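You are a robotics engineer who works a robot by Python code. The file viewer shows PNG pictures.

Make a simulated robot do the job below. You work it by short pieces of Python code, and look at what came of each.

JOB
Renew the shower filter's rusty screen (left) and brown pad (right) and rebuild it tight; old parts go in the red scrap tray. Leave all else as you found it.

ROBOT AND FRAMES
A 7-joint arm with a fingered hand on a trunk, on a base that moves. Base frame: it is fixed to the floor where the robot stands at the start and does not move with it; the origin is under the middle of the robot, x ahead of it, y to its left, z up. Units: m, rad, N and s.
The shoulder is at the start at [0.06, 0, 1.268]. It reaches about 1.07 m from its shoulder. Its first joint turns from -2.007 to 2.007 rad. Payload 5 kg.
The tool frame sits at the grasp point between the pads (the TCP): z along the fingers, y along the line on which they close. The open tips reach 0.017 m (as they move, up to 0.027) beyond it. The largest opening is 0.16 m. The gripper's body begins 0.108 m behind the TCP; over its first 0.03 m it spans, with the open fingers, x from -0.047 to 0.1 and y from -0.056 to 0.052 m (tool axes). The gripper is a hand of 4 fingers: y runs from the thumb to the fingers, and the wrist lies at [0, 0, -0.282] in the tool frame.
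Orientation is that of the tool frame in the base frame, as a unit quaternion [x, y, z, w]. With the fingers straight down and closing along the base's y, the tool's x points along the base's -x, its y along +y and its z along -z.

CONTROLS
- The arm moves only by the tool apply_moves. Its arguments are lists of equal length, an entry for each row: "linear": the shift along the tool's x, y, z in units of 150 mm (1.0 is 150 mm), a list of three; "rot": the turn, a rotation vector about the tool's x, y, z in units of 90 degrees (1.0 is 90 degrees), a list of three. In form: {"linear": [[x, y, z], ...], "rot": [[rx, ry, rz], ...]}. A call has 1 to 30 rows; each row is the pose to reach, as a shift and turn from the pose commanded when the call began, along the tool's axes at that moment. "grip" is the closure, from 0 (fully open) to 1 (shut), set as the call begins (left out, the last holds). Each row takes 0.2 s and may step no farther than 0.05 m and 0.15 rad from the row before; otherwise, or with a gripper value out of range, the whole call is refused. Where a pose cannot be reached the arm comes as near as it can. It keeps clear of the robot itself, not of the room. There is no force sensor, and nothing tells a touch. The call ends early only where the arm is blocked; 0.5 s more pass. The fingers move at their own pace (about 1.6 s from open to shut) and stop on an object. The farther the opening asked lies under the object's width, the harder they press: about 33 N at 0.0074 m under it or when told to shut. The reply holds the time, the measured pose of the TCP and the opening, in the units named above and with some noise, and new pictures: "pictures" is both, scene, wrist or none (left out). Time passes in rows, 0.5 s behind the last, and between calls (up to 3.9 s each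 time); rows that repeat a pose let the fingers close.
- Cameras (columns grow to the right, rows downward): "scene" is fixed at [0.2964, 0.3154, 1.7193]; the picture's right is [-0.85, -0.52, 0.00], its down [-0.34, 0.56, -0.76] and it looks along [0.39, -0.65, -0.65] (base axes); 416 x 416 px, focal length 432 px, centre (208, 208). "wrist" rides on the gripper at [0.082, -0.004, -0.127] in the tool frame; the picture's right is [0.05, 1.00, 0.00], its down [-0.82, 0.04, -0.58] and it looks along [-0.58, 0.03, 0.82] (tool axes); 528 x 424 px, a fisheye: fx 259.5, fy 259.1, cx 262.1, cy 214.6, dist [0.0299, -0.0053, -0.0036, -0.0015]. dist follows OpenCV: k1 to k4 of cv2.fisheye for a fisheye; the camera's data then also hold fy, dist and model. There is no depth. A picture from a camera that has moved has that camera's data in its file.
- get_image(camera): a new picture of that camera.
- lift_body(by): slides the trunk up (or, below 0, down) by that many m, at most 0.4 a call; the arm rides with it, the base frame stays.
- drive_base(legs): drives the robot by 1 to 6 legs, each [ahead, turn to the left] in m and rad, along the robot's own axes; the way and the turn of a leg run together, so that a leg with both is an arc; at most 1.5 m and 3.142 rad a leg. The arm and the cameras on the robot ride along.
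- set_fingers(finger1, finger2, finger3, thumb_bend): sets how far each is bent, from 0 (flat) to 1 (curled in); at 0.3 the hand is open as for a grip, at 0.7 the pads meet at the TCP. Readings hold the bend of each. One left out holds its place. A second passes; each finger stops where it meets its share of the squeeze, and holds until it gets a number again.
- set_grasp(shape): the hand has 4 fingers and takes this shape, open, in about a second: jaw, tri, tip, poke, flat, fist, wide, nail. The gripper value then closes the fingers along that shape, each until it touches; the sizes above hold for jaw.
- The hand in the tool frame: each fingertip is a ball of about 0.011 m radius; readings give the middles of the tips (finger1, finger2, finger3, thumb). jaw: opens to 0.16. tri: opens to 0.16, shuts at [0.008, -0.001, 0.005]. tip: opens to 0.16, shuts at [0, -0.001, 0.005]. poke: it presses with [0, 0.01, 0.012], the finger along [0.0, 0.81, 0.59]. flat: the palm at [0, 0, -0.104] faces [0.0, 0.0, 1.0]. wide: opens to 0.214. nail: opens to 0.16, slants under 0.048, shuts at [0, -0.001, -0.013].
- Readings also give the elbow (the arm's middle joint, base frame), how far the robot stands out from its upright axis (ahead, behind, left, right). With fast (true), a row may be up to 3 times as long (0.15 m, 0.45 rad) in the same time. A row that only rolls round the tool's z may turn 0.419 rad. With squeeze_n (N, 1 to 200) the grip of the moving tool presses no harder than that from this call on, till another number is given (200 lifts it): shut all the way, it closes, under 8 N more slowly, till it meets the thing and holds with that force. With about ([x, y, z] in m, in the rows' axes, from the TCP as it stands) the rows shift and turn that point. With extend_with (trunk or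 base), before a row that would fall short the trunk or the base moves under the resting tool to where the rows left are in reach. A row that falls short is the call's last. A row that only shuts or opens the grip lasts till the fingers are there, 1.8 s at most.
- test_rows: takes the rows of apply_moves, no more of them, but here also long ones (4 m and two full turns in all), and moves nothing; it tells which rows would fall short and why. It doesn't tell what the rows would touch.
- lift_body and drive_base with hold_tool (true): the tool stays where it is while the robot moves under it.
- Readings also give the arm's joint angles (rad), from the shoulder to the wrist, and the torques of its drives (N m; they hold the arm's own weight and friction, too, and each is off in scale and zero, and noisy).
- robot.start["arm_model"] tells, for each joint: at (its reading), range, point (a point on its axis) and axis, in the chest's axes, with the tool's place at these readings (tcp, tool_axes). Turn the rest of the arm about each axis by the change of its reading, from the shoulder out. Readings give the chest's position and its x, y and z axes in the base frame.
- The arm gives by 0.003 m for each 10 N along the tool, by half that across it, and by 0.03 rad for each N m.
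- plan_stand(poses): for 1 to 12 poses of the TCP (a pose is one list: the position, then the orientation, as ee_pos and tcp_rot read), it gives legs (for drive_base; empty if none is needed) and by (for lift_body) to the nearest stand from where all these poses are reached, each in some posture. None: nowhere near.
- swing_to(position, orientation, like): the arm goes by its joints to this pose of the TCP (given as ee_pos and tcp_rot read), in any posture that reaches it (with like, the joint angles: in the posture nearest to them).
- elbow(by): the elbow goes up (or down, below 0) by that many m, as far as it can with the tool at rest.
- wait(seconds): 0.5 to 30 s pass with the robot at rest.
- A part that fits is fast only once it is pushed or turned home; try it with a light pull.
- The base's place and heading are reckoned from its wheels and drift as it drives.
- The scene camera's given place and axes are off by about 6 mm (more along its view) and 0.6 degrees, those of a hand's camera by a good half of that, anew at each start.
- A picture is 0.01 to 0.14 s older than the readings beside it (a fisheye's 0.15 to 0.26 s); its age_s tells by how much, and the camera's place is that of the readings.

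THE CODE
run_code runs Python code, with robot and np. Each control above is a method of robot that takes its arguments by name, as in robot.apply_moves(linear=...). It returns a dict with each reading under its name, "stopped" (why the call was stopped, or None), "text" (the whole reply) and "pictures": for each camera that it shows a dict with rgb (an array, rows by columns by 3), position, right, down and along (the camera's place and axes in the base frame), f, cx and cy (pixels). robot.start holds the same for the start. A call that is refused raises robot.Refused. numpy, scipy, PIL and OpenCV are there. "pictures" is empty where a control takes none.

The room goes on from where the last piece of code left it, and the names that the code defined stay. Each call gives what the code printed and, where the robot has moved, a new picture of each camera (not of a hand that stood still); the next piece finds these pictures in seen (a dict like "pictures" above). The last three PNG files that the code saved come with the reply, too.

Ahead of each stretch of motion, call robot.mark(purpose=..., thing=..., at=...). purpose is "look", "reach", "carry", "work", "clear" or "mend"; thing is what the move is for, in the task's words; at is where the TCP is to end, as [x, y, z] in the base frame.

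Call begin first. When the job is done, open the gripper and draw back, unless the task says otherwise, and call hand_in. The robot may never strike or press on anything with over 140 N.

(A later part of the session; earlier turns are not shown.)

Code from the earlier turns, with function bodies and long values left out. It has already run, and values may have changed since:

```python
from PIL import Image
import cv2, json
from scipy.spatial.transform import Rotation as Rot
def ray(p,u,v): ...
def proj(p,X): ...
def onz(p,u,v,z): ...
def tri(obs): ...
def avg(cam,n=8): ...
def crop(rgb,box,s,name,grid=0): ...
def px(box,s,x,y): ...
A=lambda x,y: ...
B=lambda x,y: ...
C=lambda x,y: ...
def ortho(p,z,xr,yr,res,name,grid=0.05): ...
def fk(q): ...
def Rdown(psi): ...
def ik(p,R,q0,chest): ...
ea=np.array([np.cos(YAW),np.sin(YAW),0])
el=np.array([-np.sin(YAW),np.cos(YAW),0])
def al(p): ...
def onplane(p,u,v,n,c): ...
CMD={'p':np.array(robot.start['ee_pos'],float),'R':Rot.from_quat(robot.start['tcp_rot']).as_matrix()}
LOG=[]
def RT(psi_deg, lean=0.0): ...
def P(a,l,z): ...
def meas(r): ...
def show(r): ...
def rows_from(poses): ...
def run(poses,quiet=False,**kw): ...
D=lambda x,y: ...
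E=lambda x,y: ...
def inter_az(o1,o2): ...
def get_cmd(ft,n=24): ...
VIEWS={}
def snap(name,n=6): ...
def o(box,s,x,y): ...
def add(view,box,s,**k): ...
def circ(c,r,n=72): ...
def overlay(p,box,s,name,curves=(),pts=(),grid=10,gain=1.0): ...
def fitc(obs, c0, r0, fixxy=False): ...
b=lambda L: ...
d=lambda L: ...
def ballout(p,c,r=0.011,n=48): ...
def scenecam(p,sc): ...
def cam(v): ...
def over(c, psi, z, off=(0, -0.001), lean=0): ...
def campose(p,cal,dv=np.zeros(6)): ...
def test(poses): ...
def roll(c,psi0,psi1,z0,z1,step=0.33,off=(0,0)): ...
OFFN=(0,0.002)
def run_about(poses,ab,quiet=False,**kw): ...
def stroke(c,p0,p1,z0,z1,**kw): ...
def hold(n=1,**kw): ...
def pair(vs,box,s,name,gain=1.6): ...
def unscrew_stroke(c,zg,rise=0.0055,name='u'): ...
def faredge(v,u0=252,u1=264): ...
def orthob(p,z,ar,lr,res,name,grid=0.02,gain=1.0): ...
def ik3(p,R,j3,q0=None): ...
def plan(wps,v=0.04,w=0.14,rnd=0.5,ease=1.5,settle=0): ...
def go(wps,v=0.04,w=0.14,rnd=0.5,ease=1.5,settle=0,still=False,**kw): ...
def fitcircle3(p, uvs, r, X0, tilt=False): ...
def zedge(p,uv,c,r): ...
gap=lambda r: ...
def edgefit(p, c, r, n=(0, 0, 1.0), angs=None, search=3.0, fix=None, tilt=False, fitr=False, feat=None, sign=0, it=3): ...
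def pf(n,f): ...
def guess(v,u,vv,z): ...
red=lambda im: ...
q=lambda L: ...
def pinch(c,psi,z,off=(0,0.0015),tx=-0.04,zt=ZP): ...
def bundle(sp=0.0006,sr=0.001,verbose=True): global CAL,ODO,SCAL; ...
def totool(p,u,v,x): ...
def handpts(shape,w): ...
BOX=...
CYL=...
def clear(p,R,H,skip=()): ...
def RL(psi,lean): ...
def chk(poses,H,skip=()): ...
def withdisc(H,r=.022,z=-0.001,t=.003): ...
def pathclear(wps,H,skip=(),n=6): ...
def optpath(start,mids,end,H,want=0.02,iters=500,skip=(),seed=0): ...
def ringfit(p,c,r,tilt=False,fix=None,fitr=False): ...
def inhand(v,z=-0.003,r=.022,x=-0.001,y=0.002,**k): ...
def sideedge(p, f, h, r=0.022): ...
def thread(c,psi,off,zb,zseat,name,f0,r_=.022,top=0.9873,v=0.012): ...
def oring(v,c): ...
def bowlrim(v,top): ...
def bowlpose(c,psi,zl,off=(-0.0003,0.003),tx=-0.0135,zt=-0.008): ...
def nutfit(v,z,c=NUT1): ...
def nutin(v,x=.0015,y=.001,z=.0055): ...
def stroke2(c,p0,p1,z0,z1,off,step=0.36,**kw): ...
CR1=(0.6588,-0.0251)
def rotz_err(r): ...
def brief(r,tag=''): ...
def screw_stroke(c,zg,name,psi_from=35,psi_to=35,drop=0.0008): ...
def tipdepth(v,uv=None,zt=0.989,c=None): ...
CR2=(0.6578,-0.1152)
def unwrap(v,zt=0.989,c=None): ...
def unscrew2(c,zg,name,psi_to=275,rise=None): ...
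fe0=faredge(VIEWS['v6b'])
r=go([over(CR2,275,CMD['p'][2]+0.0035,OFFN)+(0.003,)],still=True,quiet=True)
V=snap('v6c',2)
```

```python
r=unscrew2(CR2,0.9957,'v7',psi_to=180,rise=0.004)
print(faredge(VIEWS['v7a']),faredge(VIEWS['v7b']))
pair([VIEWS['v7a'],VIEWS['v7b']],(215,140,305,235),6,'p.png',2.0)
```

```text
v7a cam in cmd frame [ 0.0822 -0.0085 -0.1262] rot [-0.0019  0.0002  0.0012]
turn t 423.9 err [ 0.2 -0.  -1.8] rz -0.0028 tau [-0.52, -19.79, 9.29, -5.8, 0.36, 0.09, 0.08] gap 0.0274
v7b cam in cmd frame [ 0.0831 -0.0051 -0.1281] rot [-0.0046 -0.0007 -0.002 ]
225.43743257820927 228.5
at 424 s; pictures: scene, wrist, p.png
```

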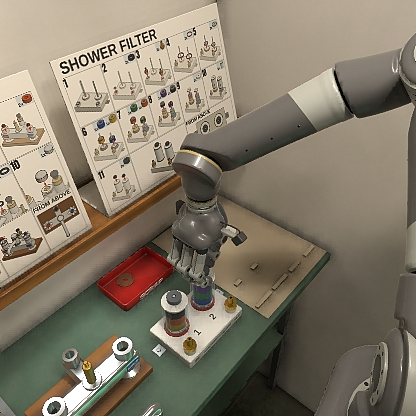

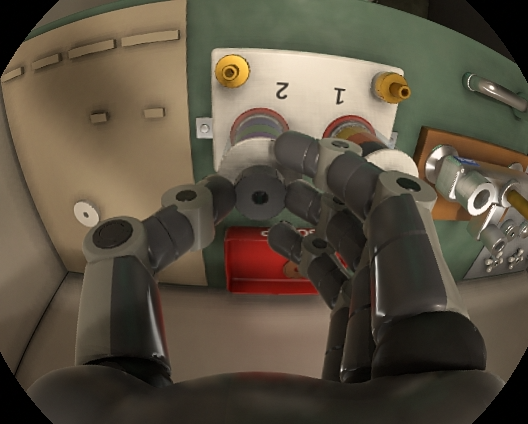

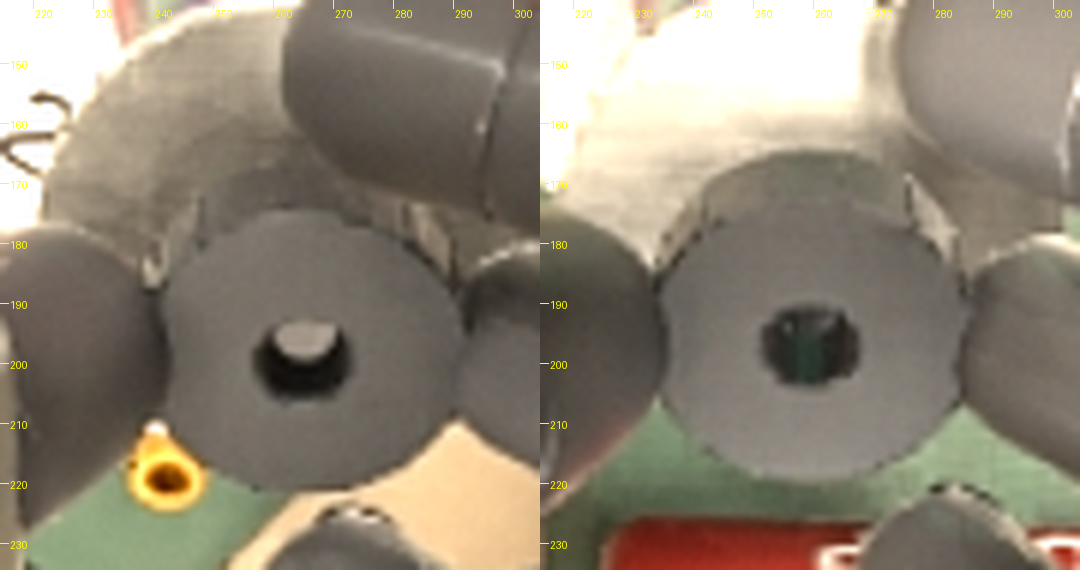

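```python
NUT2=(0.684,-0.278)
CYL['rod2']=(0.6578,-0.1152,0.004,0.989);CYL.pop('nut2',None)
Hn=withdisc(handpts('jaw',0.028),r=.0168,z=0.017,t=.005)
w=[over(CR2,180,1.018,OFFN)+(0.008,),over((0.659,-0.125),180,1.036,OFFN)+(0.025,),over((0.672,-0.21),180,1.025,OFFN),over((0.682,-0.272),180,0.96,OFFN),over(NUT2,180,0.892,OFFN)+(0.03,),over(NUT2,180,0.878,OFFN)+(0.007,)]
ps=plan(w,v=0.04,settle=0.5)
chk(ps,Hn,skip=('bench','rod2'));chk(ps[4:],Hn,skip=('bench',));test(ps)
robot.mark(purpose='carry',thing='right knurled nut',at=over(NUT2,180,0.872,OFFN)[0].tolist())
r=run(ps)
V=snap('w1')
f,g=nutin('w1',x=0,y=.002,z=.003)
```

```text
rows 14 min clearances [(0.0083, 'bowl2', 'part', 0), (0.0131, 'bowl2', 'part', 1), (0.016, 'shelf', 'wrist', 11), (0.016, 'shelf', 'wrist', 12)]
rows 10 min clearances [(0.0093, 'rod2', 'finger', 0), (0.016, 'shelf', 'wrist', 7), (0.016, 'shelf', 'wrist', 8), (0.016, 'shelf', 'wrist', 9)]
every row is in reach
t 427.2 stopped None alz [ 0.6841 -0.2803  0.8769] err mm [ 0.0665 -0.2536 -1.1   ] rot err [-0.002   0.0002  0.0031] w 0.0222
  q [1.353, 1.206, 0.904, 1.642, -1.457, 1.082, -1.681] tau [0.37, -26.22, 9.94, -4.19, 0.12, 0.03, 0.07]
  bend [0.67, 0.62, 0.67, 0.64] tips [[0.0294, 0.0173, 0.0056], [-0.0005, 0.026, 0.0072], [-0.0297, 0.0168, 0.0049], [-0.0007, -0.0234, 0.0053]]
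w1 cam in cmd frame [ 0.0805 -0.0033 -0.126 ] rot [ 0.0006 -0.0017  0.0015]
w1 nut alz [ 0.6866 -0.2782  0.87  ] tool [-0.0023  0.0017  0.0079] r 0.0164 tilt [0. 0.] rms 0.57
  bottom alz [ 0.6868 -0.2779  0.858 ] tool [-0.0025  0.002   0.0199] r 0.0164 tilt [0. 0.] rms 0.23
at 427 s; pictures: scene, wrist
```

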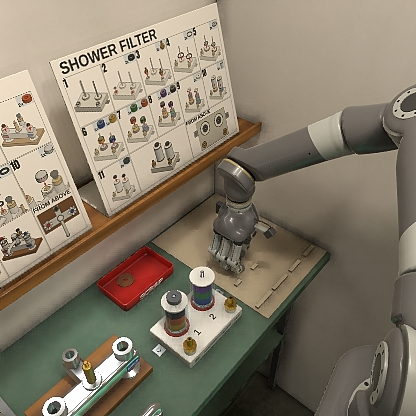

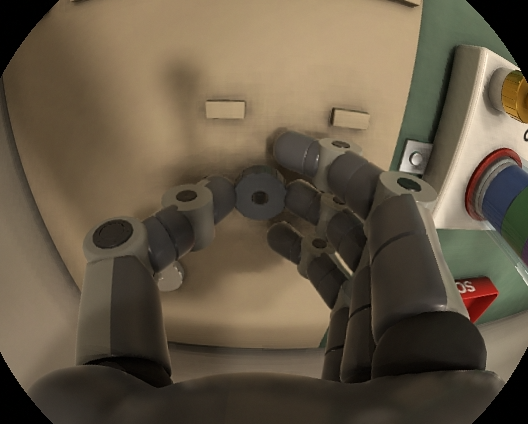

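```python
r=go([over(NUT2,180,0.8732,OFFN)+(0.003,)],quiet=True);brief(r,'down')
robot.mark(purpose='clear',thing='right knurled nut',at=over(NUT2,180,0.92,OFFN)[0].tolist())
r=hold(1,grip=0.68,quiet=True);snap('w2',2)
CYL['nutmat']=(0.685,-0.278,0.0165,0.869)
OB2=(0,0.001)
w=[over(NUT2,180,0.905,OFFN)+(0.02,),over((0.68,-0.268),165,0.975,OFFN),over((0.668,-0.20),130,1.03,OFFN),over((0.659,-0.128),97,1.036,OB2),over(CR2,92,1.014,OB2)+(0.015,)]
ps=plan(w,v=0.04,settle=1);ps.append(ps[-1])
chk(ps[:6],handpts('jaw',0.06),skip=('bench','nutmat'));chk(ps,handpts('jaw',0.083),skip=('bench','nutmat'));test(ps)
for i,(p_,R_) in enumerate(ps): print(i,al(p_),clear(p_,R_,handpts('jaw',0.083),skip=('bench','nutmat')))
```

```text
down t 428.5 err [ 1.5 -1.   1.1] rz 0.0031 tau [0.63, -24.57, 9.58, -3.71, 0.48, 0.18, -0.09] gap 0.0284
w2 cam in cmd frame [ 0.0836 -0.0033 -0.1265] rot [ 0.0019 -0.0017  0.0011]
rows 6 min clearances [(0.016, 'shelf', 'wrist', 0), (0.0162, 'shelf', 'wrist', 1), (0.0212, 'shelf', 'bump', 3), (0.0214, 'shelf', 'wrist', 2)]
rows 17 min clearances [(0.016, 'shelf', 'wrist', 0), (0.0162, 'shelf', 'wrist', 1), (0.0212, 'shelf', 'bump', 3), (0.0214, 'shelf', 'wrist', 2)]
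every row is in reach
0 [ 0.684  -0.28    0.8812] (0.016, 'shelf', 'wrist')
1 [ 0.6838 -0.2797  0.8988] (0.0172, 'shelf', 'wrist')
2 [ 0.6825 -0.2766  0.928 ] (0.0275, 'sheet', 'wrist')
3 [ 0.6801 -0.2707  0.962 ] (0.0212, 'shelf', 'bump')
4 [ 0.6774 -0.259   0.9831] (0.0244, 'shelf', 'bump')
5 [ 0.6745 -0.2439  0.9959] (0.027, 'shelf', 'body')
6 [ 0.6716 -0.2286  1.0081] (0.0283, 'shelf', 'body')
7 [ 0.6687 -0.2132  1.0203] (0.0305, 'shelf', 'body')
8 [ 0.6661 -0.1973  1.0291] (0.03, 'shelf', 'finger')
9 [ 0.664  -0.1802  1.0317] (0.0304, 'shelf', 'finger')
10 [ 0.662  -0.1628  1.0332] (0.0313, 'shelf', 'finger')
11 [ 0.66   -0.1455  1.0345] (0.0334, 'shelf', 'finger')
12 [ 0.6583 -0.1302  1.0333] (0.0377, 'shelf', 'finger')
13 [ 0.6574 -0.1215  1.0246] (0.0417, 'bowl2', 'thumb')
14 [ 0.657  -0.1171  1.0171] (0.0349, 'bowl2', 'thumb')
15 [ 0.6568 -0.1152  1.014 ] (0.0323, 'bowl2', 'thumb')
16 [ 0.6568 -0.1152  1.014 ] (0.0323, 'bowl2', 'thumb')
at 430 s; pictures: scene, wrist
```

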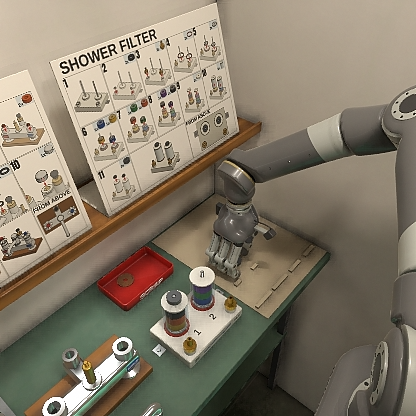

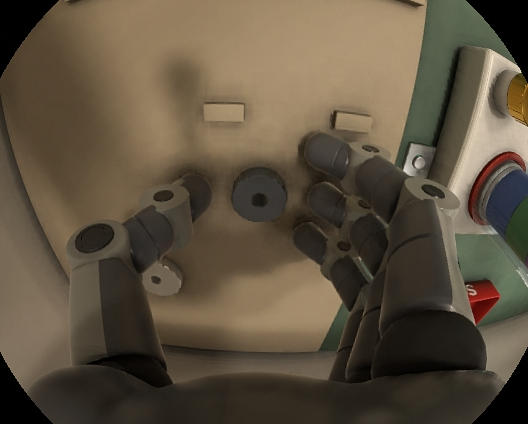

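```python
w=[over(NUT2,180,0.905,OFFN)+(0.02,),over((0.68,-0.268),165,0.975,OFFN),over((0.668,-0.20),130,1.025,OFFN),over((0.659,-0.13),100,1.028,OB2),over(CR2,95,1.0,OB2)+(0.02,),over(CR2,95,0.963,OB2)+(0.014,)]
ps=plan(w,v=0.04,settle=1);ps.append(ps[-1])
c_=chk(ps,handpts('jaw',0.083),skip=('bench','nutmat'))
assert c_>0.008
robot.mark(purpose='reach',thing='right clear bowl',at=ps[-1][0].tolist())
r=run(ps,grip=0.49)
V=snap('x1')
f=inhand('x1',z=-0.008,r=.0286,x=0,y=0.001,tilt=False);pf('lid',f)
overlay(cam('x1'),(170,100,350,280),4.5,'p.png',[f['curve']],gain=1.3)
```

```text
rows 19 min clearances [(0.0104, 'bowl2', 'thumb', 15), (0.0104, 'bowl2', 'thumb', 16), (0.0104, 'bowl2', 'thumb', 17), (0.0104, 'bowl2', 'thumb', 18)]
t 433.9 stopped None alz [ 0.6566 -0.1159  0.9623] err mm [-0.2355 -0.6416 -0.7   ] rot err [-0.0001 -0.0028 -0.0041] w 0.081
  q [1.229, 0.885, 0.953, 2.012, -1.288, 0.967, 0.152] tau [0.39, -20.66, 8.47, -4.76, 0.07, -0.17, 0.08]
  bend [0.5, 0.5, 0.5, 0.49] tips [[0.0302, 0.051, 0.0057], [-0.0001, 0.0515, 0.0057], [-0.0298, 0.0505, 0.005], [-0.0001, -0.0527, 0.0043]]
x1 cam in cmd frame [ 0.0819 -0.0047 -0.128 ] rot [-0.0004 -0.0027 -0.0035]
lid alz [ 0.6576 -0.1148  0.9703] tool [ 0.0005  0.0009 -0.0071] r 0.0286 tilt [0. 0.] rms 0.67
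at 434 s; pictures: scene, wrist, p.png
```

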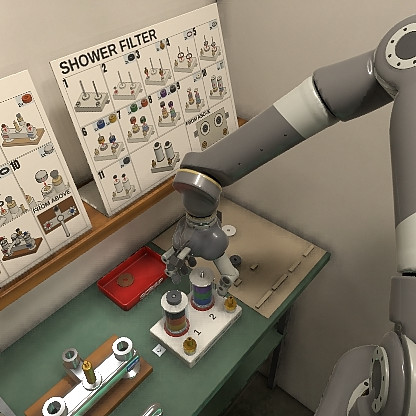

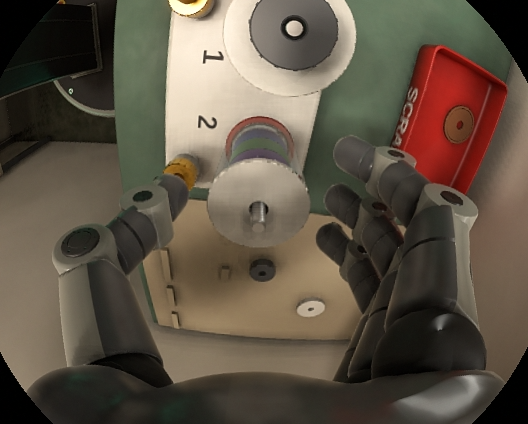

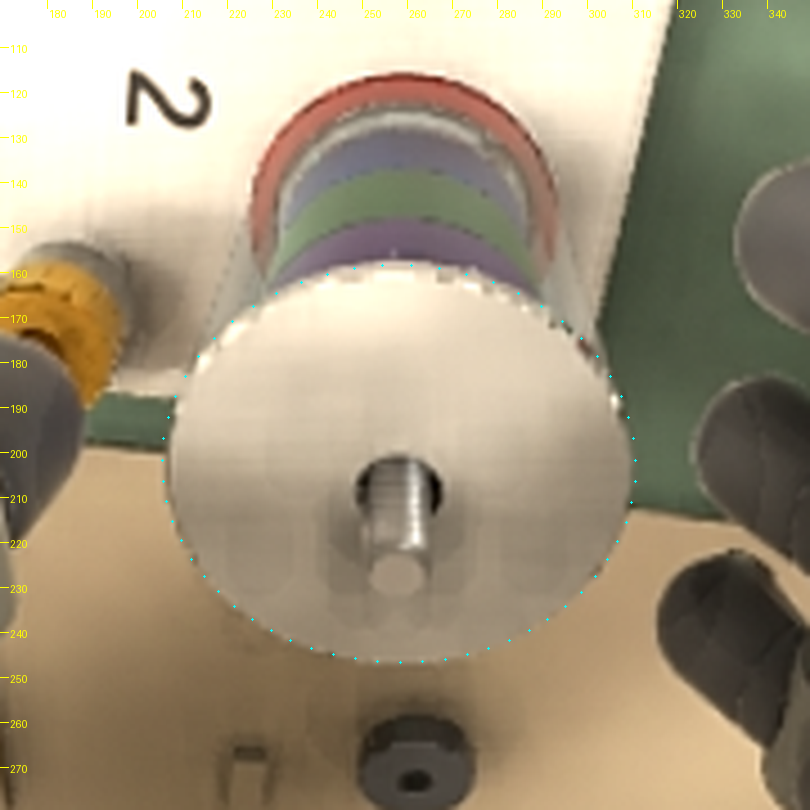

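```python
r=hold(1,grip=0.72,squeeze_n=15,quiet=True);brief(r,'grip');print(r['bend'])
robot.mark(purpose='carry',thing='right clear bowl',at=over((0.597,-0.221),95,0.935,OB2)[0].tolist())
r=go([over(CR2,95,0.975,OB2)+(0.006,),over(CR2,95,1.0,OB2)+(0.012,)],quiet=True);brief(r,'lift');print(r['bend'],r['fingertips'])
V=snap('x2',2)
f=inhand('x2',z=-0.008,r=.0286,x=0,y=0.001,tilt=True);pf('lid',f)
overlay(cam('x2'),(170,100,350,280),4.5,'p.png',[f['curve']],gain=1.3)
```

```text
grip t 435.2 err [-0.5  0.5 -0.5] rz -0.0041 tau [-0.04, -21.02, 8.98, -5.89, -0.04, -0.64, 0.01] gap 0.0518
[0.61, 0.56, 0.61, 0.58]
lift t 436.8 err [ 1.1 -0.7 -1.9] rz -0.0041 tau [0.41, -18.95, 8.56, -6.56, 0.2, 0.04, 0.06] gap 0.0509
[0.61, 0.56, 0.61, 0.58] [[0.0297, 0.0298, 0.0057], [-0.0001, 0.0369, 0.0071], [-0.0302, 0.0299, 0.0048], [0.0, -0.036, 0.0044]]
x2 cam in cmd frame [ 0.0816 -0.0041 -0.1275] rot [-0.0007 -0.0039 -0.003 ]
lid alz [ 0.6591 -0.1163  1.0058] tool [-0.001   0.0021 -0.0056] r 0.0286 tilt [-0.0062 -0.0531] rms 0.47
at 437 s; pictures: scene, wrist, p.png
```

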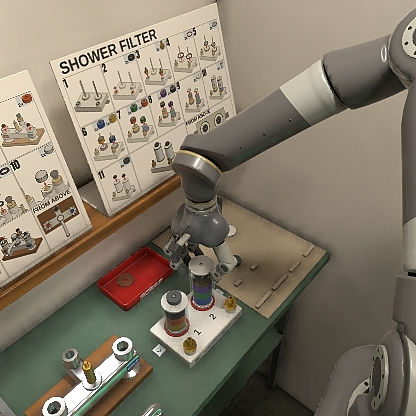

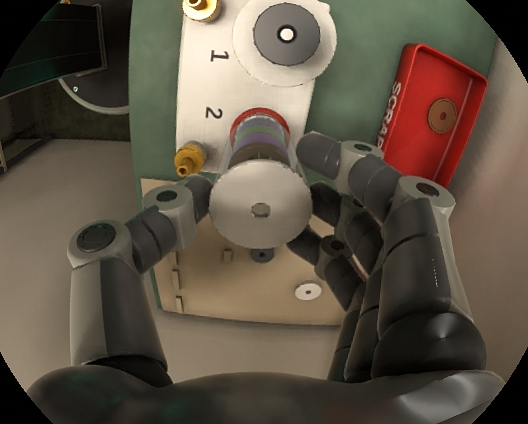

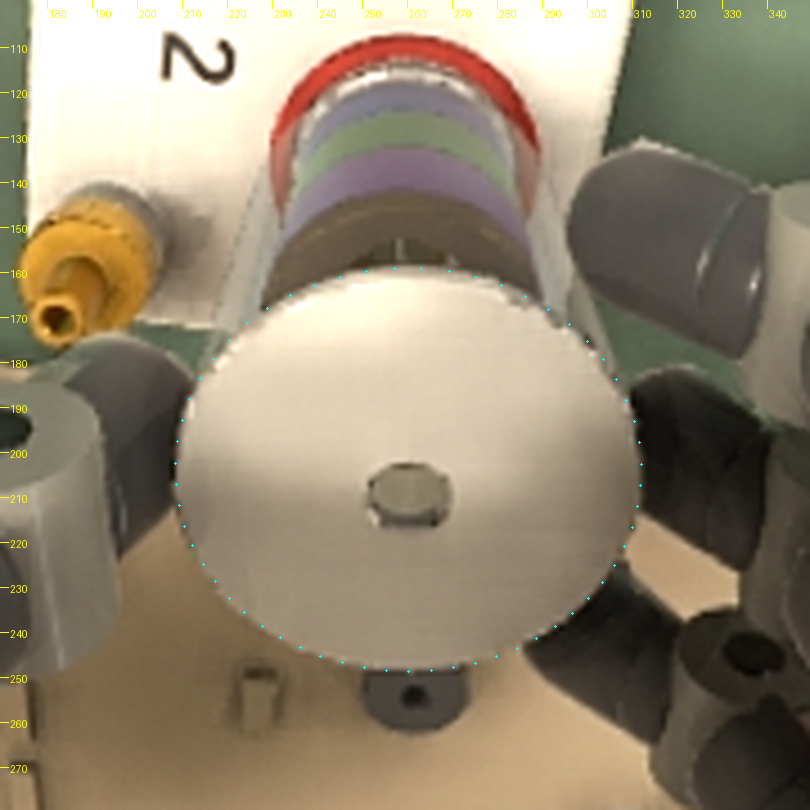

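```python
BOWL2=(0.597,-0.221);OB3=(-0.0005,0.002)
CYL.pop('bowl2',None);CYL['col2']=(0.6578,-0.1152,0.023,0.965)
def withbowl(H):
    a=np.linspace(0,2*np.pi,13)[:-1];Q=np.concatenate([np.stack([.026*np.cos(a),.002+.026*np.sin(a),0*a+z],1) for z in(-.004,.02,.04,.06,.08)])
    return np.r_[H[0],Q],np.r_[H[1],[.002]*len(Q)],H[2]+['part']*len(Q)
Hb=withbowl(handpts('jaw',0.052))
w=[over(CR2,95,1.055,OB3)+(0.018,),over((0.6565,-0.116),95,1.088,OB3)+(0.02,),over((0.635,-0.155),95,1.092,OB3),over((0.603,-0.212),95,1.03,OB3),over(BOWL2,95,0.955,OB3)+(0.03,),over(BOWL2,95,0.9345,OB3)+(0.007,)]
ps=plan(w,v=0.035,settle=0.5,rnd=0.35)
for i,(p_,R_) in enumerate(ps): print(i,al(p_),clear(p_,R_,Hb,skip=('bench',)),clear(p_,R_,handpts('jaw',0.052),skip=('bench',)))
test(ps)
```

```text
0 [ 0.6567 -0.1152  1.0066] (0.0001, 'col2', 'part') (0.0229, 'rod2', 'finger')
1 [ 0.6564 -0.1151  1.0221] (0.0004, 'col2', 'part') (0.0307, 'rod2', 'finger')
2 [ 0.6561 -0.115   1.0398] (0.0005, 'col2', 'part') (0.0426, 'shelf', 'finger')
3 [ 0.6556 -0.115   1.058 ] (0.0112, 'col2', 'part') (0.0351, 'shelf', 'finger')
4 [ 0.6547 -0.1157  1.0773] (0.0205, 'rod2', 'part') (0.0277, 'shelf', 'finger')
5 [ 0.6466 -0.13    1.0891] (0.0188, 'rod2', 'part') (0.0333, 'shelf', 'finger')
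6 [ 0.6313 -0.1576  1.0862] (0.0237, 'rod2', 'part') (0.0487, 'shelf', 'finger')
7 [ 0.6187 -0.18    1.0644] (0.0302, 'col2', 'part') (0.0639, 'rod2', 'finger')
8 [ 0.6067 -0.2015  1.0407] (0.0481, 'nip2s', 'part') (0.0581, 'rod2', 'finger')
9 [ 0.5998 -0.2134  1.014 ] (0.0415, 'nip2s', 'part') (0.0522, 'col2', 'finger')
10 [ 0.5974 -0.2171  0.9849] (0.0352, 'nip2', 'part') (0.0415, 'col2', 'finger')
11 [ 0.5953 -0.2201  0.9585] (0.0291, 'plate', 'part') (0.0355, 'col2', 'finger')
12 [ 0.595  -0.2207  0.9483] (0.0296, 'plate', 'part') (0.0355, 'col2', 'finger')
13 [ 0.595  -0.2207  0.9415] (0.0296, 'plate', 'part') (0.0346, 'col2', 'finger')
14 [ 0.595  -0.2207  0.9364] (0.0296, 'plate', 'part') (0.0342, 'col2', 'finger')
15 [ 0.595  -0.2207  0.9345] (0.0296, 'plate', 'part') (0.0338, 'col2', 'finger')
every row is in reach
at 437 s; pictures: scene, wrist
```

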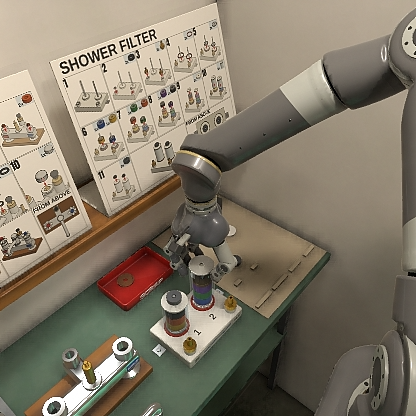

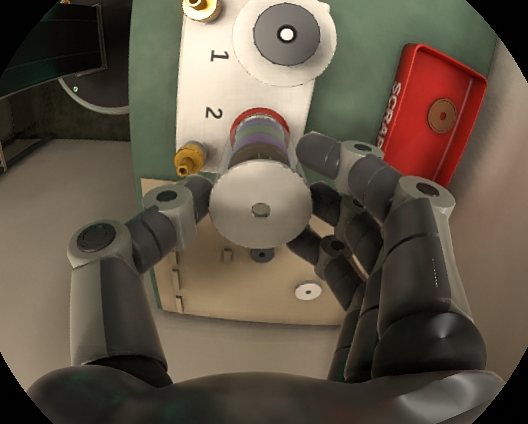

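```python
r=run(ps,quiet=True);brief(r,'down');print(r['bend'],r['fingertips'])
V=snap('x3',2)
f=inhand('x3',z=-0.007,r=.0286,x=0,y=0.002,tilt=True);pf('lid',f)
g,h=bowlrim('x3',f['c']);pf('rim in',g);pf('rim out',h)
overlay(cam('x3'),(170,100,350,280),4.5,'p.png',[f['curve'],g['curve']],gain=1.3)
```

```text
down t 440.4 err [ 0.3 -0.5 -0.7] rz -0.0041 tau [-0.14, -20.5, 8.03, -5.12, 0.05, -0.09, 0.08] gap 0.0532
[0.6, 0.56, 0.61, 0.58] [[0.0297, 0.0298, 0.0057], [-0.0001, 0.0392, 0.007], [-0.0302, 0.0299, 0.0048], [0.0, -0.036, 0.0044]]
x3 cam in cmd frame [ 0.0821 -0.0051 -0.1261] rot [-0.0001 -0.0042 -0.0016]
lid alz [ 0.5973 -0.2217  0.9413] tool [-0.0011  0.0024 -0.0069] r 0.0286 tilt [ 0.0016 -0.0038] rms 0.36
rim in alz [ 0.5961 -0.2212  0.8523] tool [-0.0005  0.0012  0.0821] r 0.0245 tilt [0. 0.] rms 0.51
rim out alz [ 0.5961 -0.2212  0.8523] tool [-0.0004  0.0013  0.0821] r 0.028 tilt [0. 0.] rms 0.31
at 440 s; pictures: scene, wrist, p.png
```

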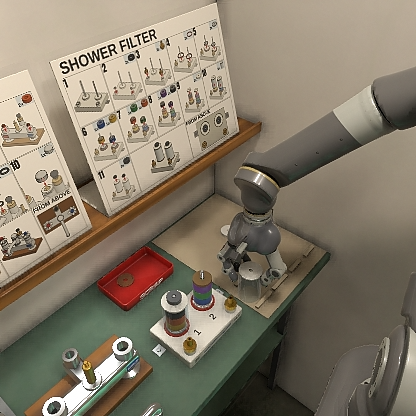

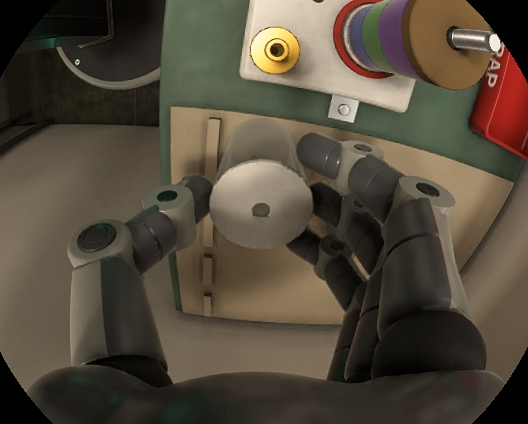

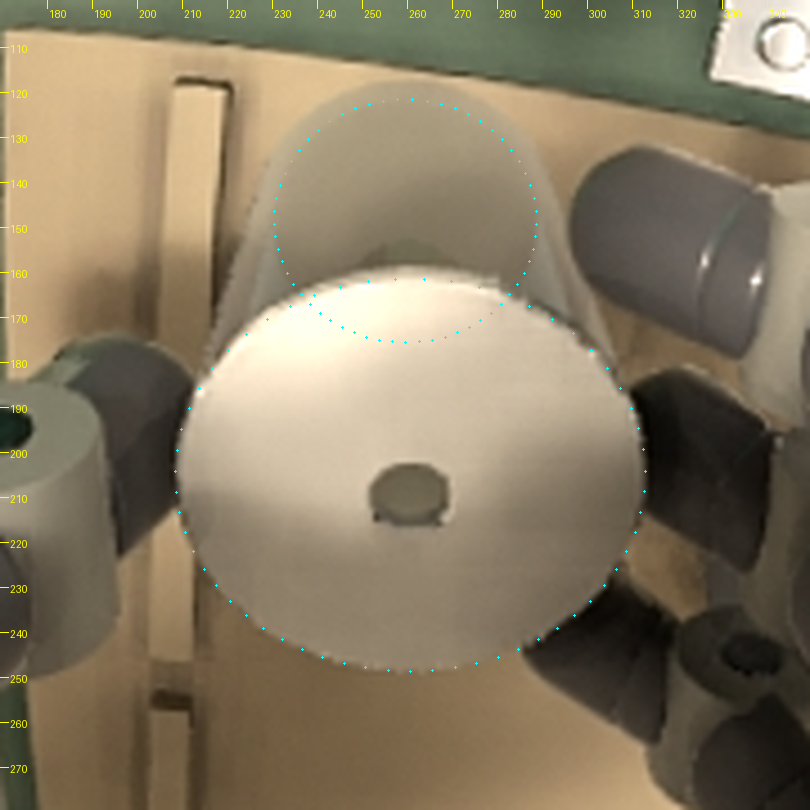

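```python
for v in['s1i','s1j','s1k','s1l','s1m','s1n','s1o','t1','t2','s2a','s2b','s2c','s2d','s2e','s2f','s2g','s2h','s2i']:
    vv=VIEWS[v];rr_=vv['r'];x=vv['cmd'][1][:,0]
    print(v,rr_['time_s'],al(vv['cmd'][0]),round(np.degrees(np.arctan2(x@el,x@ea))%360),rr_['shape'],rr_['grip_width'],rr_['bend'],rr_['fingertips'])
pair([VIEWS[v] for v in['s2b','s2c','s2d']],(180,140,340,260),2.6,'p.png',1.4)
pair([VIEWS[v] for v in['s1m','s1n','s1o']],(180,140,340,260),2.6,'p2.png',1.4)
# brown pad from this side view
p=cam('x3')
f=edgefit(p,P(*CR2,.9635),.022,search=5,angs=np.arange(60,301,6));pf('pad',f)
overlay(p,(340,0,528,120),6,'p3.png',[f['curve'],circ(P(*CR2,.9635),.022),circ(P(*CR2,.9565),.022)],gain=1.2)
```

```text
s1i 153.3 [ 0.6585 -0.025   0.8967] 100 jaw 0.0355 [0.65, 0.6, 0.65, 0.61] [[0.0296, 0.0214, 0.0042], [-0.0001, 0.0311, 0.0064], [-0.0296, 0.0217, 0.0043], [-0.0002, -0.0262, 0.0018]]
s1j 155.3 [ 0.6585 -0.025   0.9117] 100 jaw 0.03 [0.62, 0.62, 0.62, 0.62] [[0.0294, 0.0252, 0.0071], [0.0005, 0.0271, 0.0061], [-0.03, 0.0255, 0.0064], [0.0002, -0.0273, 0.0045]]
s1k 160.2 [ 0.6592 -0.0249  0.94  ] 100 nail 0.0496 [0.01, 0.61, 0.01, 0.45] [[0.0293, 0.1254, -0.0153], [0.0002, 0.035, -0.01], [-0.0302, 0.1246, -0.0145], [0.0011, -0.037, -0.0127]]
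s1l 161.9 [ 0.6592 -0.0249  0.888 ] 100 nail 0.0496 [0.02, 0.61, 0.01, 0.45] [[0.0302, 0.124, -0.0148], [0.0002, 0.035, -0.01], [-0.0302, 0.1246, -0.0145], [0.0011, -0.037, -0.0127]]
s1m 163.8 [ 0.6592 -0.0249  0.888 ] 100 nail 0.0329 [0.18, 0.67, 0.18, 0.51] [[0.0301, 0.1064, -0.0019], [0.0, 0.0266, -0.0119], [-0.0299, 0.1061, -0.0005], [0.0002, -0.0307, -0.0137]]
s1n 165.8 [ 0.6592 -0.0249  0.906 ] 100 nail 0.0326 [0.27, 0.67, 0.27, 0.51] [[0.0296, 0.095, 0.0049], [0.0002, 0.0276, -0.0116], [-0.0309, 0.0944, 0.0039], [0.0002, -0.0307, -0.0133]]
s1o 167.8 [ 0.6592 -0.0249  0.997 ] 100 nail 0.0326 [0.27, 0.67, 0.27, 0.51] [[0.0296, 0.095, 0.0049], [0.0002, 0.0276, -0.0116], [-0.0309, 0.0944, 0.0039], [0.0002, -0.0307, -0.0133]]
t1 172.2 [ 0.835 -0.05   0.902] 178 nail 0.0325 [0.27, 0.67, 0.27, 0.51] [[0.0296, 0.095, 0.0049], [0.0002, 0.0276, -0.0116], [-0.0309, 0.0944, 0.0039], [0.0002, -0.0307, -0.0133]]
t2 173.7 [ 0.835 -0.05   0.902] 178 nail 0.0512 [0.02, 0.61, 0.07, 0.44] [[0.03, 0.1246, -0.014], [-0.0005, 0.0357, -0.0091], [-0.0298, 0.116, -0.0076], [0.0001, -0.0387, -0.0111]]
s2a 179.5 [ 0.5562 -0.3698  0.895 ] 215 nail 0.0511 [0.02, 0.61, 0.03, 0.44] [[0.0305, 0.1244, -0.0153], [-0.0005, 0.0357, -0.0091], [-0.03, 0.122, -0.0126], [0.0001, -0.0387, -0.0111]]
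s2b 181.0 [ 0.5558 -0.3677  0.859 ] 215 nail 0.0511 [0.02, 0.61, 0.03, 0.44] [[0.0305, 0.1244, -0.0153], [-0.0005, 0.0357, -0.0091], [-0.03, 0.122, -0.0126], [0.0001, -0.0387, -0.0111]]
s2c 183.8 [ 0.5559 -0.3688  0.8612] 215 nail 0.0349 [0.17, 0.7, 0.14, 0.45] [[0.0303, 0.1074, -0.0011], [-0.0002, 0.0206, -0.0107], [-0.0301, 0.1083, -0.0016], [-0.0005, -0.0366, -0.013]]
s2d 185.7 [ 0.5559 -0.3688  0.888 ] 215 nail 0.0349 [0.27, 0.7, 0.25, 0.45] [[0.0298, 0.0953, 0.0035], [-0.0002, 0.0206, -0.0107], [-0.0307, 0.0966, 0.0046], [-0.0005, -0.0366, -0.013]]
s2e 190.6 [ 0.6659 -0.0241  1.032 ] 100 nail 0.0349 [0.27, 0.7, 0.26, 0.45] [[0.0298, 0.0953, 0.0035], [-0.0002, 0.0206, -0.0107], [-0.0294, 0.0955, 0.0038], [-0.0005, -0.0366, -0.013]]
s2f 192.1 [ 0.6663 -0.0243  0.989 ] 100 nail 0.0353 [0.27, 0.7, 0.27, 0.44] [[0.0298, 0.0953, 0.0035], [-0.0001, 0.0208, -0.0115], [-0.0309, 0.0953, 0.0049], [-0.0005, -0.0366, -0.013]]
s2g 193.1 [ 0.6663 -0.0243  0.979 ] 100 nail 0.0353 [0.27, 0.71, 0.27, 0.44] [[0.0298, 0.0953, 0.0035], [-0.0001, 0.0208, -0.0115], [-0.0309, 0.0953, 0.0049], [-0.0005, -0.0366, -0.013]]
s2h 195.4 [ 0.6663 -0.0243  0.8915] 100 nail 0.0354 [0.27, 0.71, 0.27, 0.44] [[0.0298, 0.0953, 0.0035], [-0.0001, 0.0208, -0.0115], [-0.0309, 0.0953, 0.0049], [-0.0005, -0.0366, -0.013]]
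s2i 198.5 [ 0.6602 -0.0246  0.93  ] 100 nail 0.054 [0.02, 0.59, 0.04, 0.42] [[0.03, 0.1233, -0.0133], [0.0, 0.0371, -0.007], [-0.0299, 0.1215, -0.0103], [-0.0002, -0.0396, -0.0083]]
pad alz [ 0.6579 -0.1149  0.9644] tool [ 0.0999  0.0721 -0.0301] r 0.022 tilt [0. 0.] rms 0.47
at 440 s; pictures: p.png, p2.png, p3.png
```

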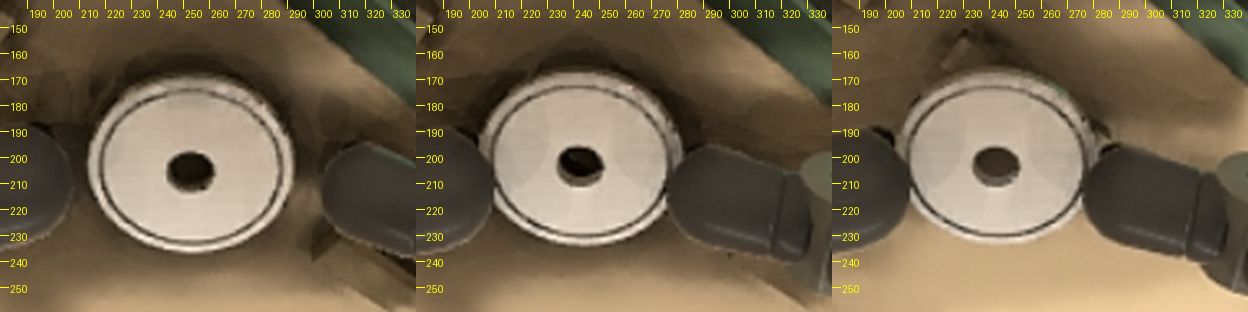

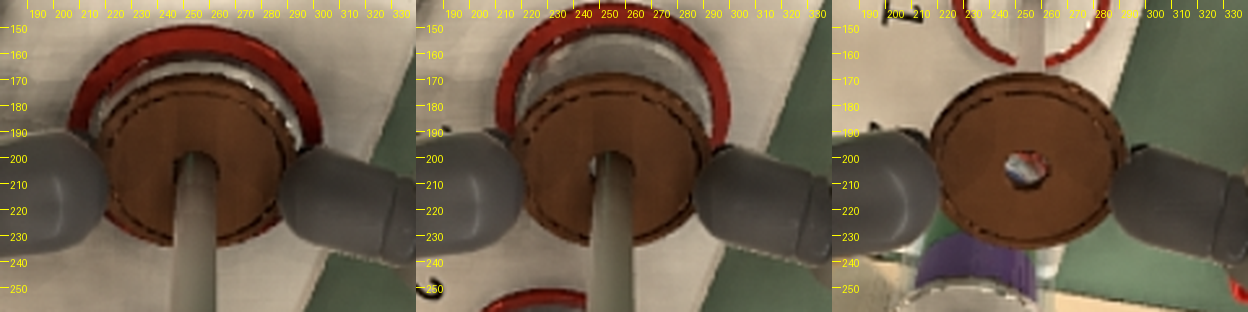

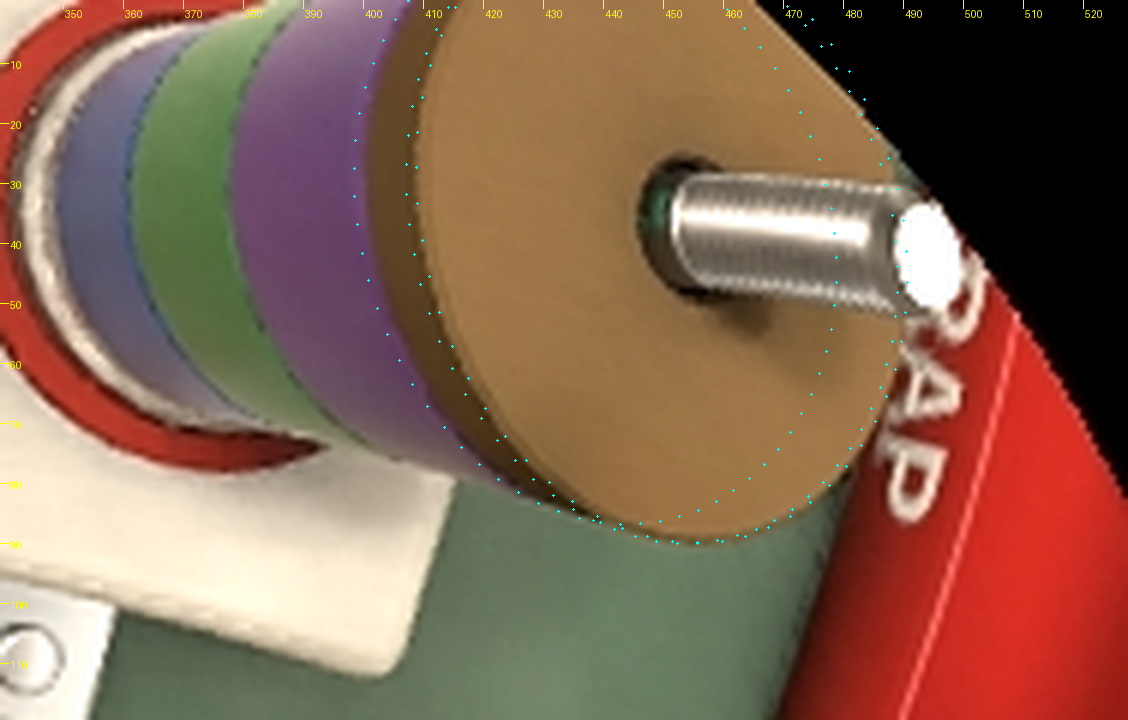

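```python
CYL['col2']=(0.6578,-0.1152,0.023,0.959);CYL['bowlmat']=(0.5965,-0.2215,0.029,0.942)
HD=withdisc(handpts('nail',0.036),r=.022,z=0.0,t=.003)
HO=handpts('nail',0.052)
res=[]
for psi in(-20,0,20,40,140,160,180,200,220):
    best=None
    for lean in(22,26,30,34,38):
        for a in(0.82,0.83,0.84,0.85):
            for l in(-0.12,-0.105,-0.09,-0.075,-0.06,-0.04,-0.02):
                for z in(0.885,0.895,0.905,0.915,0.925):
                    c=min(clear(P(a,l,z),RL(psi,lean),HD),clear(P(a,l,z),RL(psi,lean),HO))
                    sc_=min(c[0],0.014)*4-z*0.5
                    if best is None or sc_>best[0]: best=(sc_,psi,lean,a,l,z,c)
    print(best)
```

```text
(-0.4015, -20, 30, 0.82, -0.12, 0.915, (0.0175, 'shelf', 'wrist'))
(-0.3965, 0, 30, 0.82, -0.12, 0.905, (0.014, 'trayF', 'part'))
(-0.3985, 20, 30, 0.82, -0.02, 0.905, (0.0135, 'trayL', 'thumb'))
(-0.4233, 40, 38, 0.82, -0.12, 0.925, (0.0098, 'back', 'outer'))
(-0.4233, 140, 38, 0.82, -0.02, 0.925, (0.0098, 'back', 'outer'))
(-0.40650000000000003, 160, 34, 0.83, -0.105, 0.925, (0.0149, 'col2', 'cam'))
(-0.4137, 180, 30, 0.82, -0.075, 0.925, (0.0122, 'trayL', 'outer'))
(-0.4063, 200, 34, 0.84, -0.04, 0.915, (0.0128, 'shelf', 'wrist'))
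(-0.4093, 220, 30, 0.82, -0.04, 0.925, (0.0133, 'shelf', 'neck'))
at 440 s; pictures: none, as the robot has not moved
```

```python
from scipy.optimize import minimize
HO2=handpts('nail',0.052)
def tc(x):
    p_,R_=P(*x[:3]),RL(x[3],x[4]);return min(clear(p_,R_,HD),clear(p_,R_,HO2))
rng=np.random.default_rng(1);x=np.array([.84,-.04,.915,200,34.]);sc_=np.array([.004,.004,.003,4,1.5])
cost=lambda x:-min(tc(x)[0],0.015)*4+x[2]*.5+max(0,x[1]+.025)*5+max(0,x[0]-.855)*5
c=cost(x)
for i in range(3000):
    y=x+rng.normal(size=5)*sc_*rng.choice([.2,1]);cy=cost(y)
    if cy<c:x,c=y,cy
print(x,tc(x));XT=x.copy()
p_,R_=P(*x[:3]),RL(x[3],x[4])
for k in list(BOX)+list(CYL):
    sk=[j for j in list(BOX)+list(CYL) if j!=k];c1_=min(clear(p_,R_,HD,sk),clear(p_,R_,HO2,sk))
    if c1_[0]<0.03: print(c1_)
start=over(CR2,115,1.012,(0,-0.001))
WT,xm=optpath(start,[(.68,-.10,1.03,150,5),(.74,-.07,1.0,185,25),(.82,-.045,.95,198,34)],(p_,R_),HD,want=0.018,iters=900)
```

```text
[  0.8443  -0.0359   0.9187 201.8956  35.986 ] (0.015, 'bench', 'outer')
(0.0159, 'shelf', 'wrist')
(0.015, 'bench', 'outer')
(0.0156, 'trayF', 'outer')
(0.0152, 'trayL', 'outer')
(0.015, 'bowl1', 'cam')
(0.0268, 'nut1', 'cam')
(0.024, 'col2', 'cam')
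[[  0.685  -0.107   1.014 133.456  10.523]
 [  0.734  -0.099   0.984 170.377  36.594]
 [  0.849  -0.031   0.949 205.341  43.866]] [0.0204 0.0204 0.0199 0.0195 0.0195 0.0201 0.0183 0.0188 0.0231 0.0301 0.0291 0.018  0.0175 0.0195 0.0178 0.0152 0.0139 0.0187 0.0177 0.0169 0.0162
 0.0156 0.0152 0.015 ]
at 440 s; pictures: none, as the robot has not moved
```

```python
def RX(psi,lean,side): return Rot.from_rotvec(ea*np.radians(side)).as_matrix()@RL(psi,lean)
def tc(x):
    p_,R_=P(*x[:3]),RX(*x[3:6]);return min(clear(p_,R_,HD),clear(p_,R_,HO2))
sc_=np.array([.004,.006,.003,4,1.5,2])
cost=lambda x:-min(tc(x)[0],0.012)*5+x[2]*.7+max(0,x[1]+.03)*5+max(0,x[0]-.855)*5+max(0,-.115-x[1])*5+abs(x[5])*1e-4
out=[]
for seed,x0 in enumerate([[.84,-.04,.915,200,34,0],[.84,-.1,.915,185,34,15],[.84,-.1,.915,165,34,10],[.84,-.11,.915,210,34,20],[.82,-.1,.905,0,30,-10]]):
    rng=np.random.default_rng(seed);x=np.array(x0,float);c=cost(x)
    for i in range(2500):
        y=x+rng.normal(size=6)*sc_*rng.choice([.15,.5,1.5]);cy=cost(y)
        if cy<c:x,c=y,cy
    print(np.round(x,3),tc(x));out.append(x)
```

```text
[  0.853  -0.052   0.883 179.877  35.747   9.095] (0.012, 'trayL', 'finger')
[  0.855  -0.114   0.902 191.341  37.109  12.043] (0.012, 'trayL', 'outer')
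[  0.839  -0.094   0.908 162.556  33.387   1.55 ] (0.012, 'trayL', 'outer')
[  0.853  -0.111   0.901 189.712  36.159  10.784] (0.012, 'trayL', 'outer')
[ 0.828 -0.088  0.882 -0.687 29.944 -7.707] (0.012, 'trayR', 'finger')
at 440 s; pictures: none, as the robot has not moved
```

```python
def listclear(p_,R_,Hs,lim=0.03):
    for k in list(BOX)+list(CYL):
        sk=[j for j in list(BOX)+list(CYL) if j!=k];c1_=min(clear(p_,R_,H,sk) for H in Hs)
        if c1_[0]<lim: print(c1_)
XT=np.array([0.851,-0.054,0.888,180,35.5,9.]);ET=(P(*XT[:3]),RX(*XT[3:]))
listclear(*ET,[HD,HO2])
def optpath6(start,mids,end,H,want=0.02,iters=500,skip=(),seed=0):
    rng=np.random.default_rng(seed);x=np.array(mids,float);sc=np.array([.008,.008,.008,5,2.5,2.5])
    def mk(x): return [start]+[(P(*m[:3]),RX(*m[3:])) for m in x]+[end]
    def cost(x):
        w=mk(x);c=pathclear(w,H,skip)
        L=sum(np.hypot(np.linalg.norm(a[0]-b[0]),0.2*np.linalg.norm(Rot.from_matrix(a[1].T@b[1]).as_rotvec())) for a,b in zip(w[:-1],w[1:]))
        return np.sum(np.maximum(want-c,0)**2)*2000+L
    c=cost(x)
    for i in range(iters):
        y=x.copy();k=rng.integers(len(x));y[k]+=rng.normal(size=6)*sc*rng.choice([.3,1]);cy=cost(y)
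        if cy<c:x,c=y,cy
    print(np.round(x,3),pathclear(mk(x),H,skip));return mk(x)[1:],x
WT,xm=optpath6(start,[(.685,-.107,1.014,133,10,0),(.734,-.09,.984,168,35,3),(.84,-.055,.93,180,38,8)],ET,HD,want=0.018,iters=1200)
p=cam('v7b');print(al(onz(cam('v6c'),93,165,0.858)),al(onz(cam('x2'),441,116,0.858)))
```

```text
(0.0147, 'shelf', 'wrist')
(0.0237, 'back', 'outer')
(0.0183, 'bench', 'outer')
(0.0268, 'trayF', 'outer')
(0.0279, 'trayB', 'part')
(0.0172, 'trayL', 'outer')
(0.014, 'trayR', 'thumb')
(0.0123, 'bowl1', 'cam')
(0.0247, 'nut1', 'cam')
(0.0236, 'col2', 'cam')
[[  0.699  -0.111   1.012 136.519  13.283   0.527]
 [  0.731  -0.086   0.981 156.74   34.126   5.495]
 [  0.856  -0.064   0.942 184.085  41.3    15.17 ]] [0.0203 0.0188 0.018  0.0182 0.0199 0.0174 0.0211 0.0186 0.0183 0.0202 0.0181 0.0175 0.0318 0.0274 0.017  0.0145 0.0155 0.0181 0.0168 0.0166 0.0175
 0.0163 0.0143 0.0123]
[ 0.8628 -0.0532  0.858 ] [ 0.8633 -0.0536  0.858 ]
at 440 s; pictures: none, as the robot has not moved
```

```python
r=go([over(BOWL2,95,0.9333,OB3)+(0.003,)],quiet=True);brief(r,'down')
robot.mark(purpose='clear',thing='right clear bowl',at=over(BOWL2,95,0.98,OB3)[0].tolist())
r=hold(1,grip=0.53,squeeze_n=200,quiet=True);snap('x4',2)
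ONL=(0,-0.001)
w=[over(BOWL2,95,0.975,OB3)+(0.022,),over((0.615,-0.19),103,1.015,OB3),over(CR2,115,1.018,ONL)]
ps=plan(w,v=0.035)
c_=chk(ps,handpts('jaw',0.078),skip=('bench',));assert c_>0.006
robot.mark(purpose='reach',thing='brown pad',at=over(CR2,115,0.9625,ONL)[0].tolist())
r=run(ps,quiet=True)
r=robot.set_grasp(shape='nail');LOG.append({k:v for k,v in r.items() if k!='pictures'});show(r)
V=snap('y3a',3)
p=cam('y3a');f=edgefit(p,P(*CR2,.9645),.022,search=5,fix='z');f=edgefit(p,f['c'],.022,search=2,fix='z');pf('pad',f)
overlay(p,(190,100,330,240),5,'p.png',[f['curve']],gain=1.3)
```

```text
down t 441.0 err [ 0.1 -1.1  0.8] rz -0.0041 tau [0.12, -20.54, 7.62, -4.31, 0.0, -0.21, 0.07] gap 0.0532
x4 cam in cmd frame [ 0.0809 -0.0042 -0.1281] rot [ 0.0005 -0.0031 -0.0037]
rows 8 min clearances [(0.0086, 'bowlmat', 'finger', 0), (0.0087, 'bowlmat', 'finger', 1), (0.0109, 'rod2', 'finger', 5), (0.0137, 'rod2', 'finger', 4)]
t 445.3 stopped None alz [ 0.6598 -0.1156  1.0174] err mm [ 1.0545 -0.8549 -0.6   ] rot err [ 0.002  -0.004   0.0003] w 0.1596
  q [1.304, 0.829, 1.077, 2.005, -1.244, 1.084, -0.278] tau [0.79, -19.21, 8.21, -6.18, 0.11, -0.14, 0.06]
  bend [0.04, 0.31, 0.09, 0.31] tips [[0.0307, 0.122, -0.0132], [0.0001, 0.0892, 0.0074], [-0.0302, 0.1165, -0.0095], [-0.0002, -0.0918, 0.0052]]
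y3a cam in cmd frame [ 0.0812 -0.0043 -0.1272] rot [ 0.0019 -0.0041  0.0023]
pad alz [ 0.657  -0.1145  0.9645] tool [ 0.0013 -0.0013  0.0536] r 0.022 tilt [0. 0.] rms 0.43
at 445 s; pictures: scene, wrist, p.png
```

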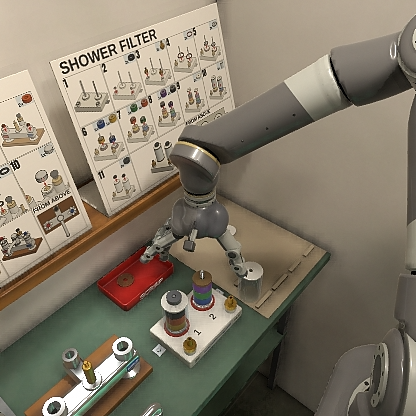

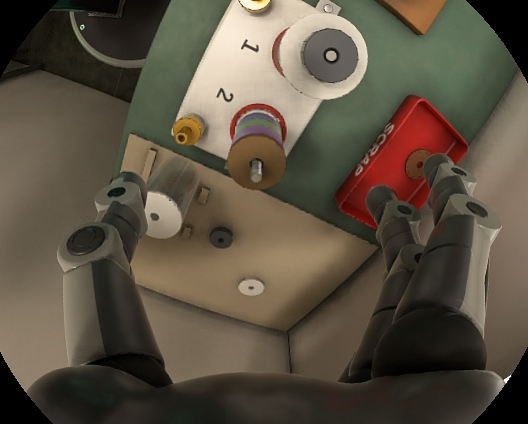

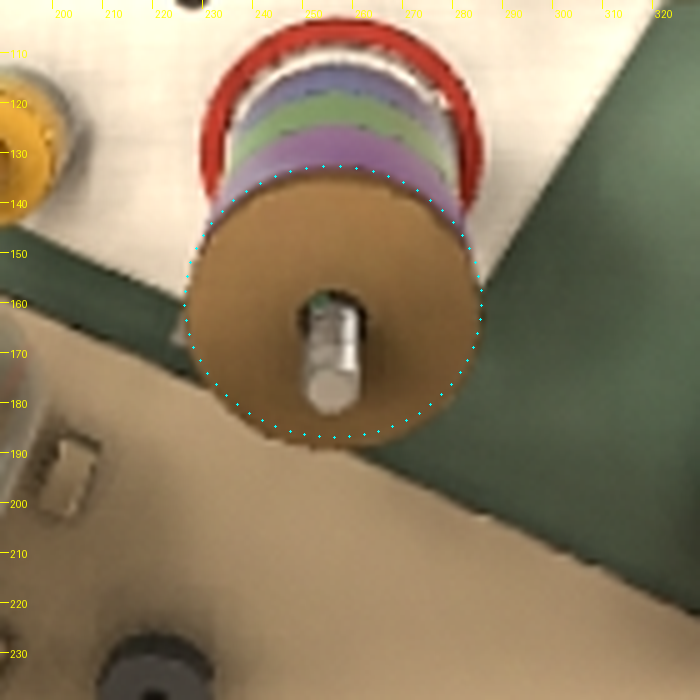

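```python
r=go([over(CR2,115,0.985,ONL)+(0.008,),over(CR2,115,0.9622,ONL)+(0.007,)],grip=0.68,still=True)
V=snap('y3b',3)
p=cam('y3b');f=edgefit(p,P(*CR2,.9645),.022,search=3,angs=np.arange(100,261,5));pf('pad',f)
overlay(p,(170,130,350,260),5,'p.png',[f['curve']],gain=1.3)
pair([VIEWS['s1l'],V],(180,140,340,260),3.8,'p2.png',1.4)
```

```text
t 447.8 stopped None alz [ 0.6595 -0.115   0.9616] err mm [ 0.7489 -0.1942 -0.6   ] rot err [ 0.002  -0.004   0.0003] w 0.0529
  q [1.244, 0.913, 0.981, 2.007, -1.332, 0.998, -0.18] tau [0.51, -20.32, 8.48, -5.29, 0.14, -0.16, 0.15]
  bend [0.03, 0.62, 0.03, 0.46] tips [[0.0301, 0.122, -0.0121], [0.0001, 0.034, -0.0105], [-0.0304, 0.1231, -0.0144], [0.0006, -0.037, -0.0083]]
y3b cam in cmd frame [ 0.0838 -0.0058 -0.1272] rot [ 0.0012 -0.0042  0.0017]
pad alz [ 0.6581 -0.116   0.9647] tool [-0.001  -0.0008 -0.0025] r 0.022 tilt [0. 0.] rms 0.28
at 448 s; pictures: scene, wrist, p.png, p2.png
```

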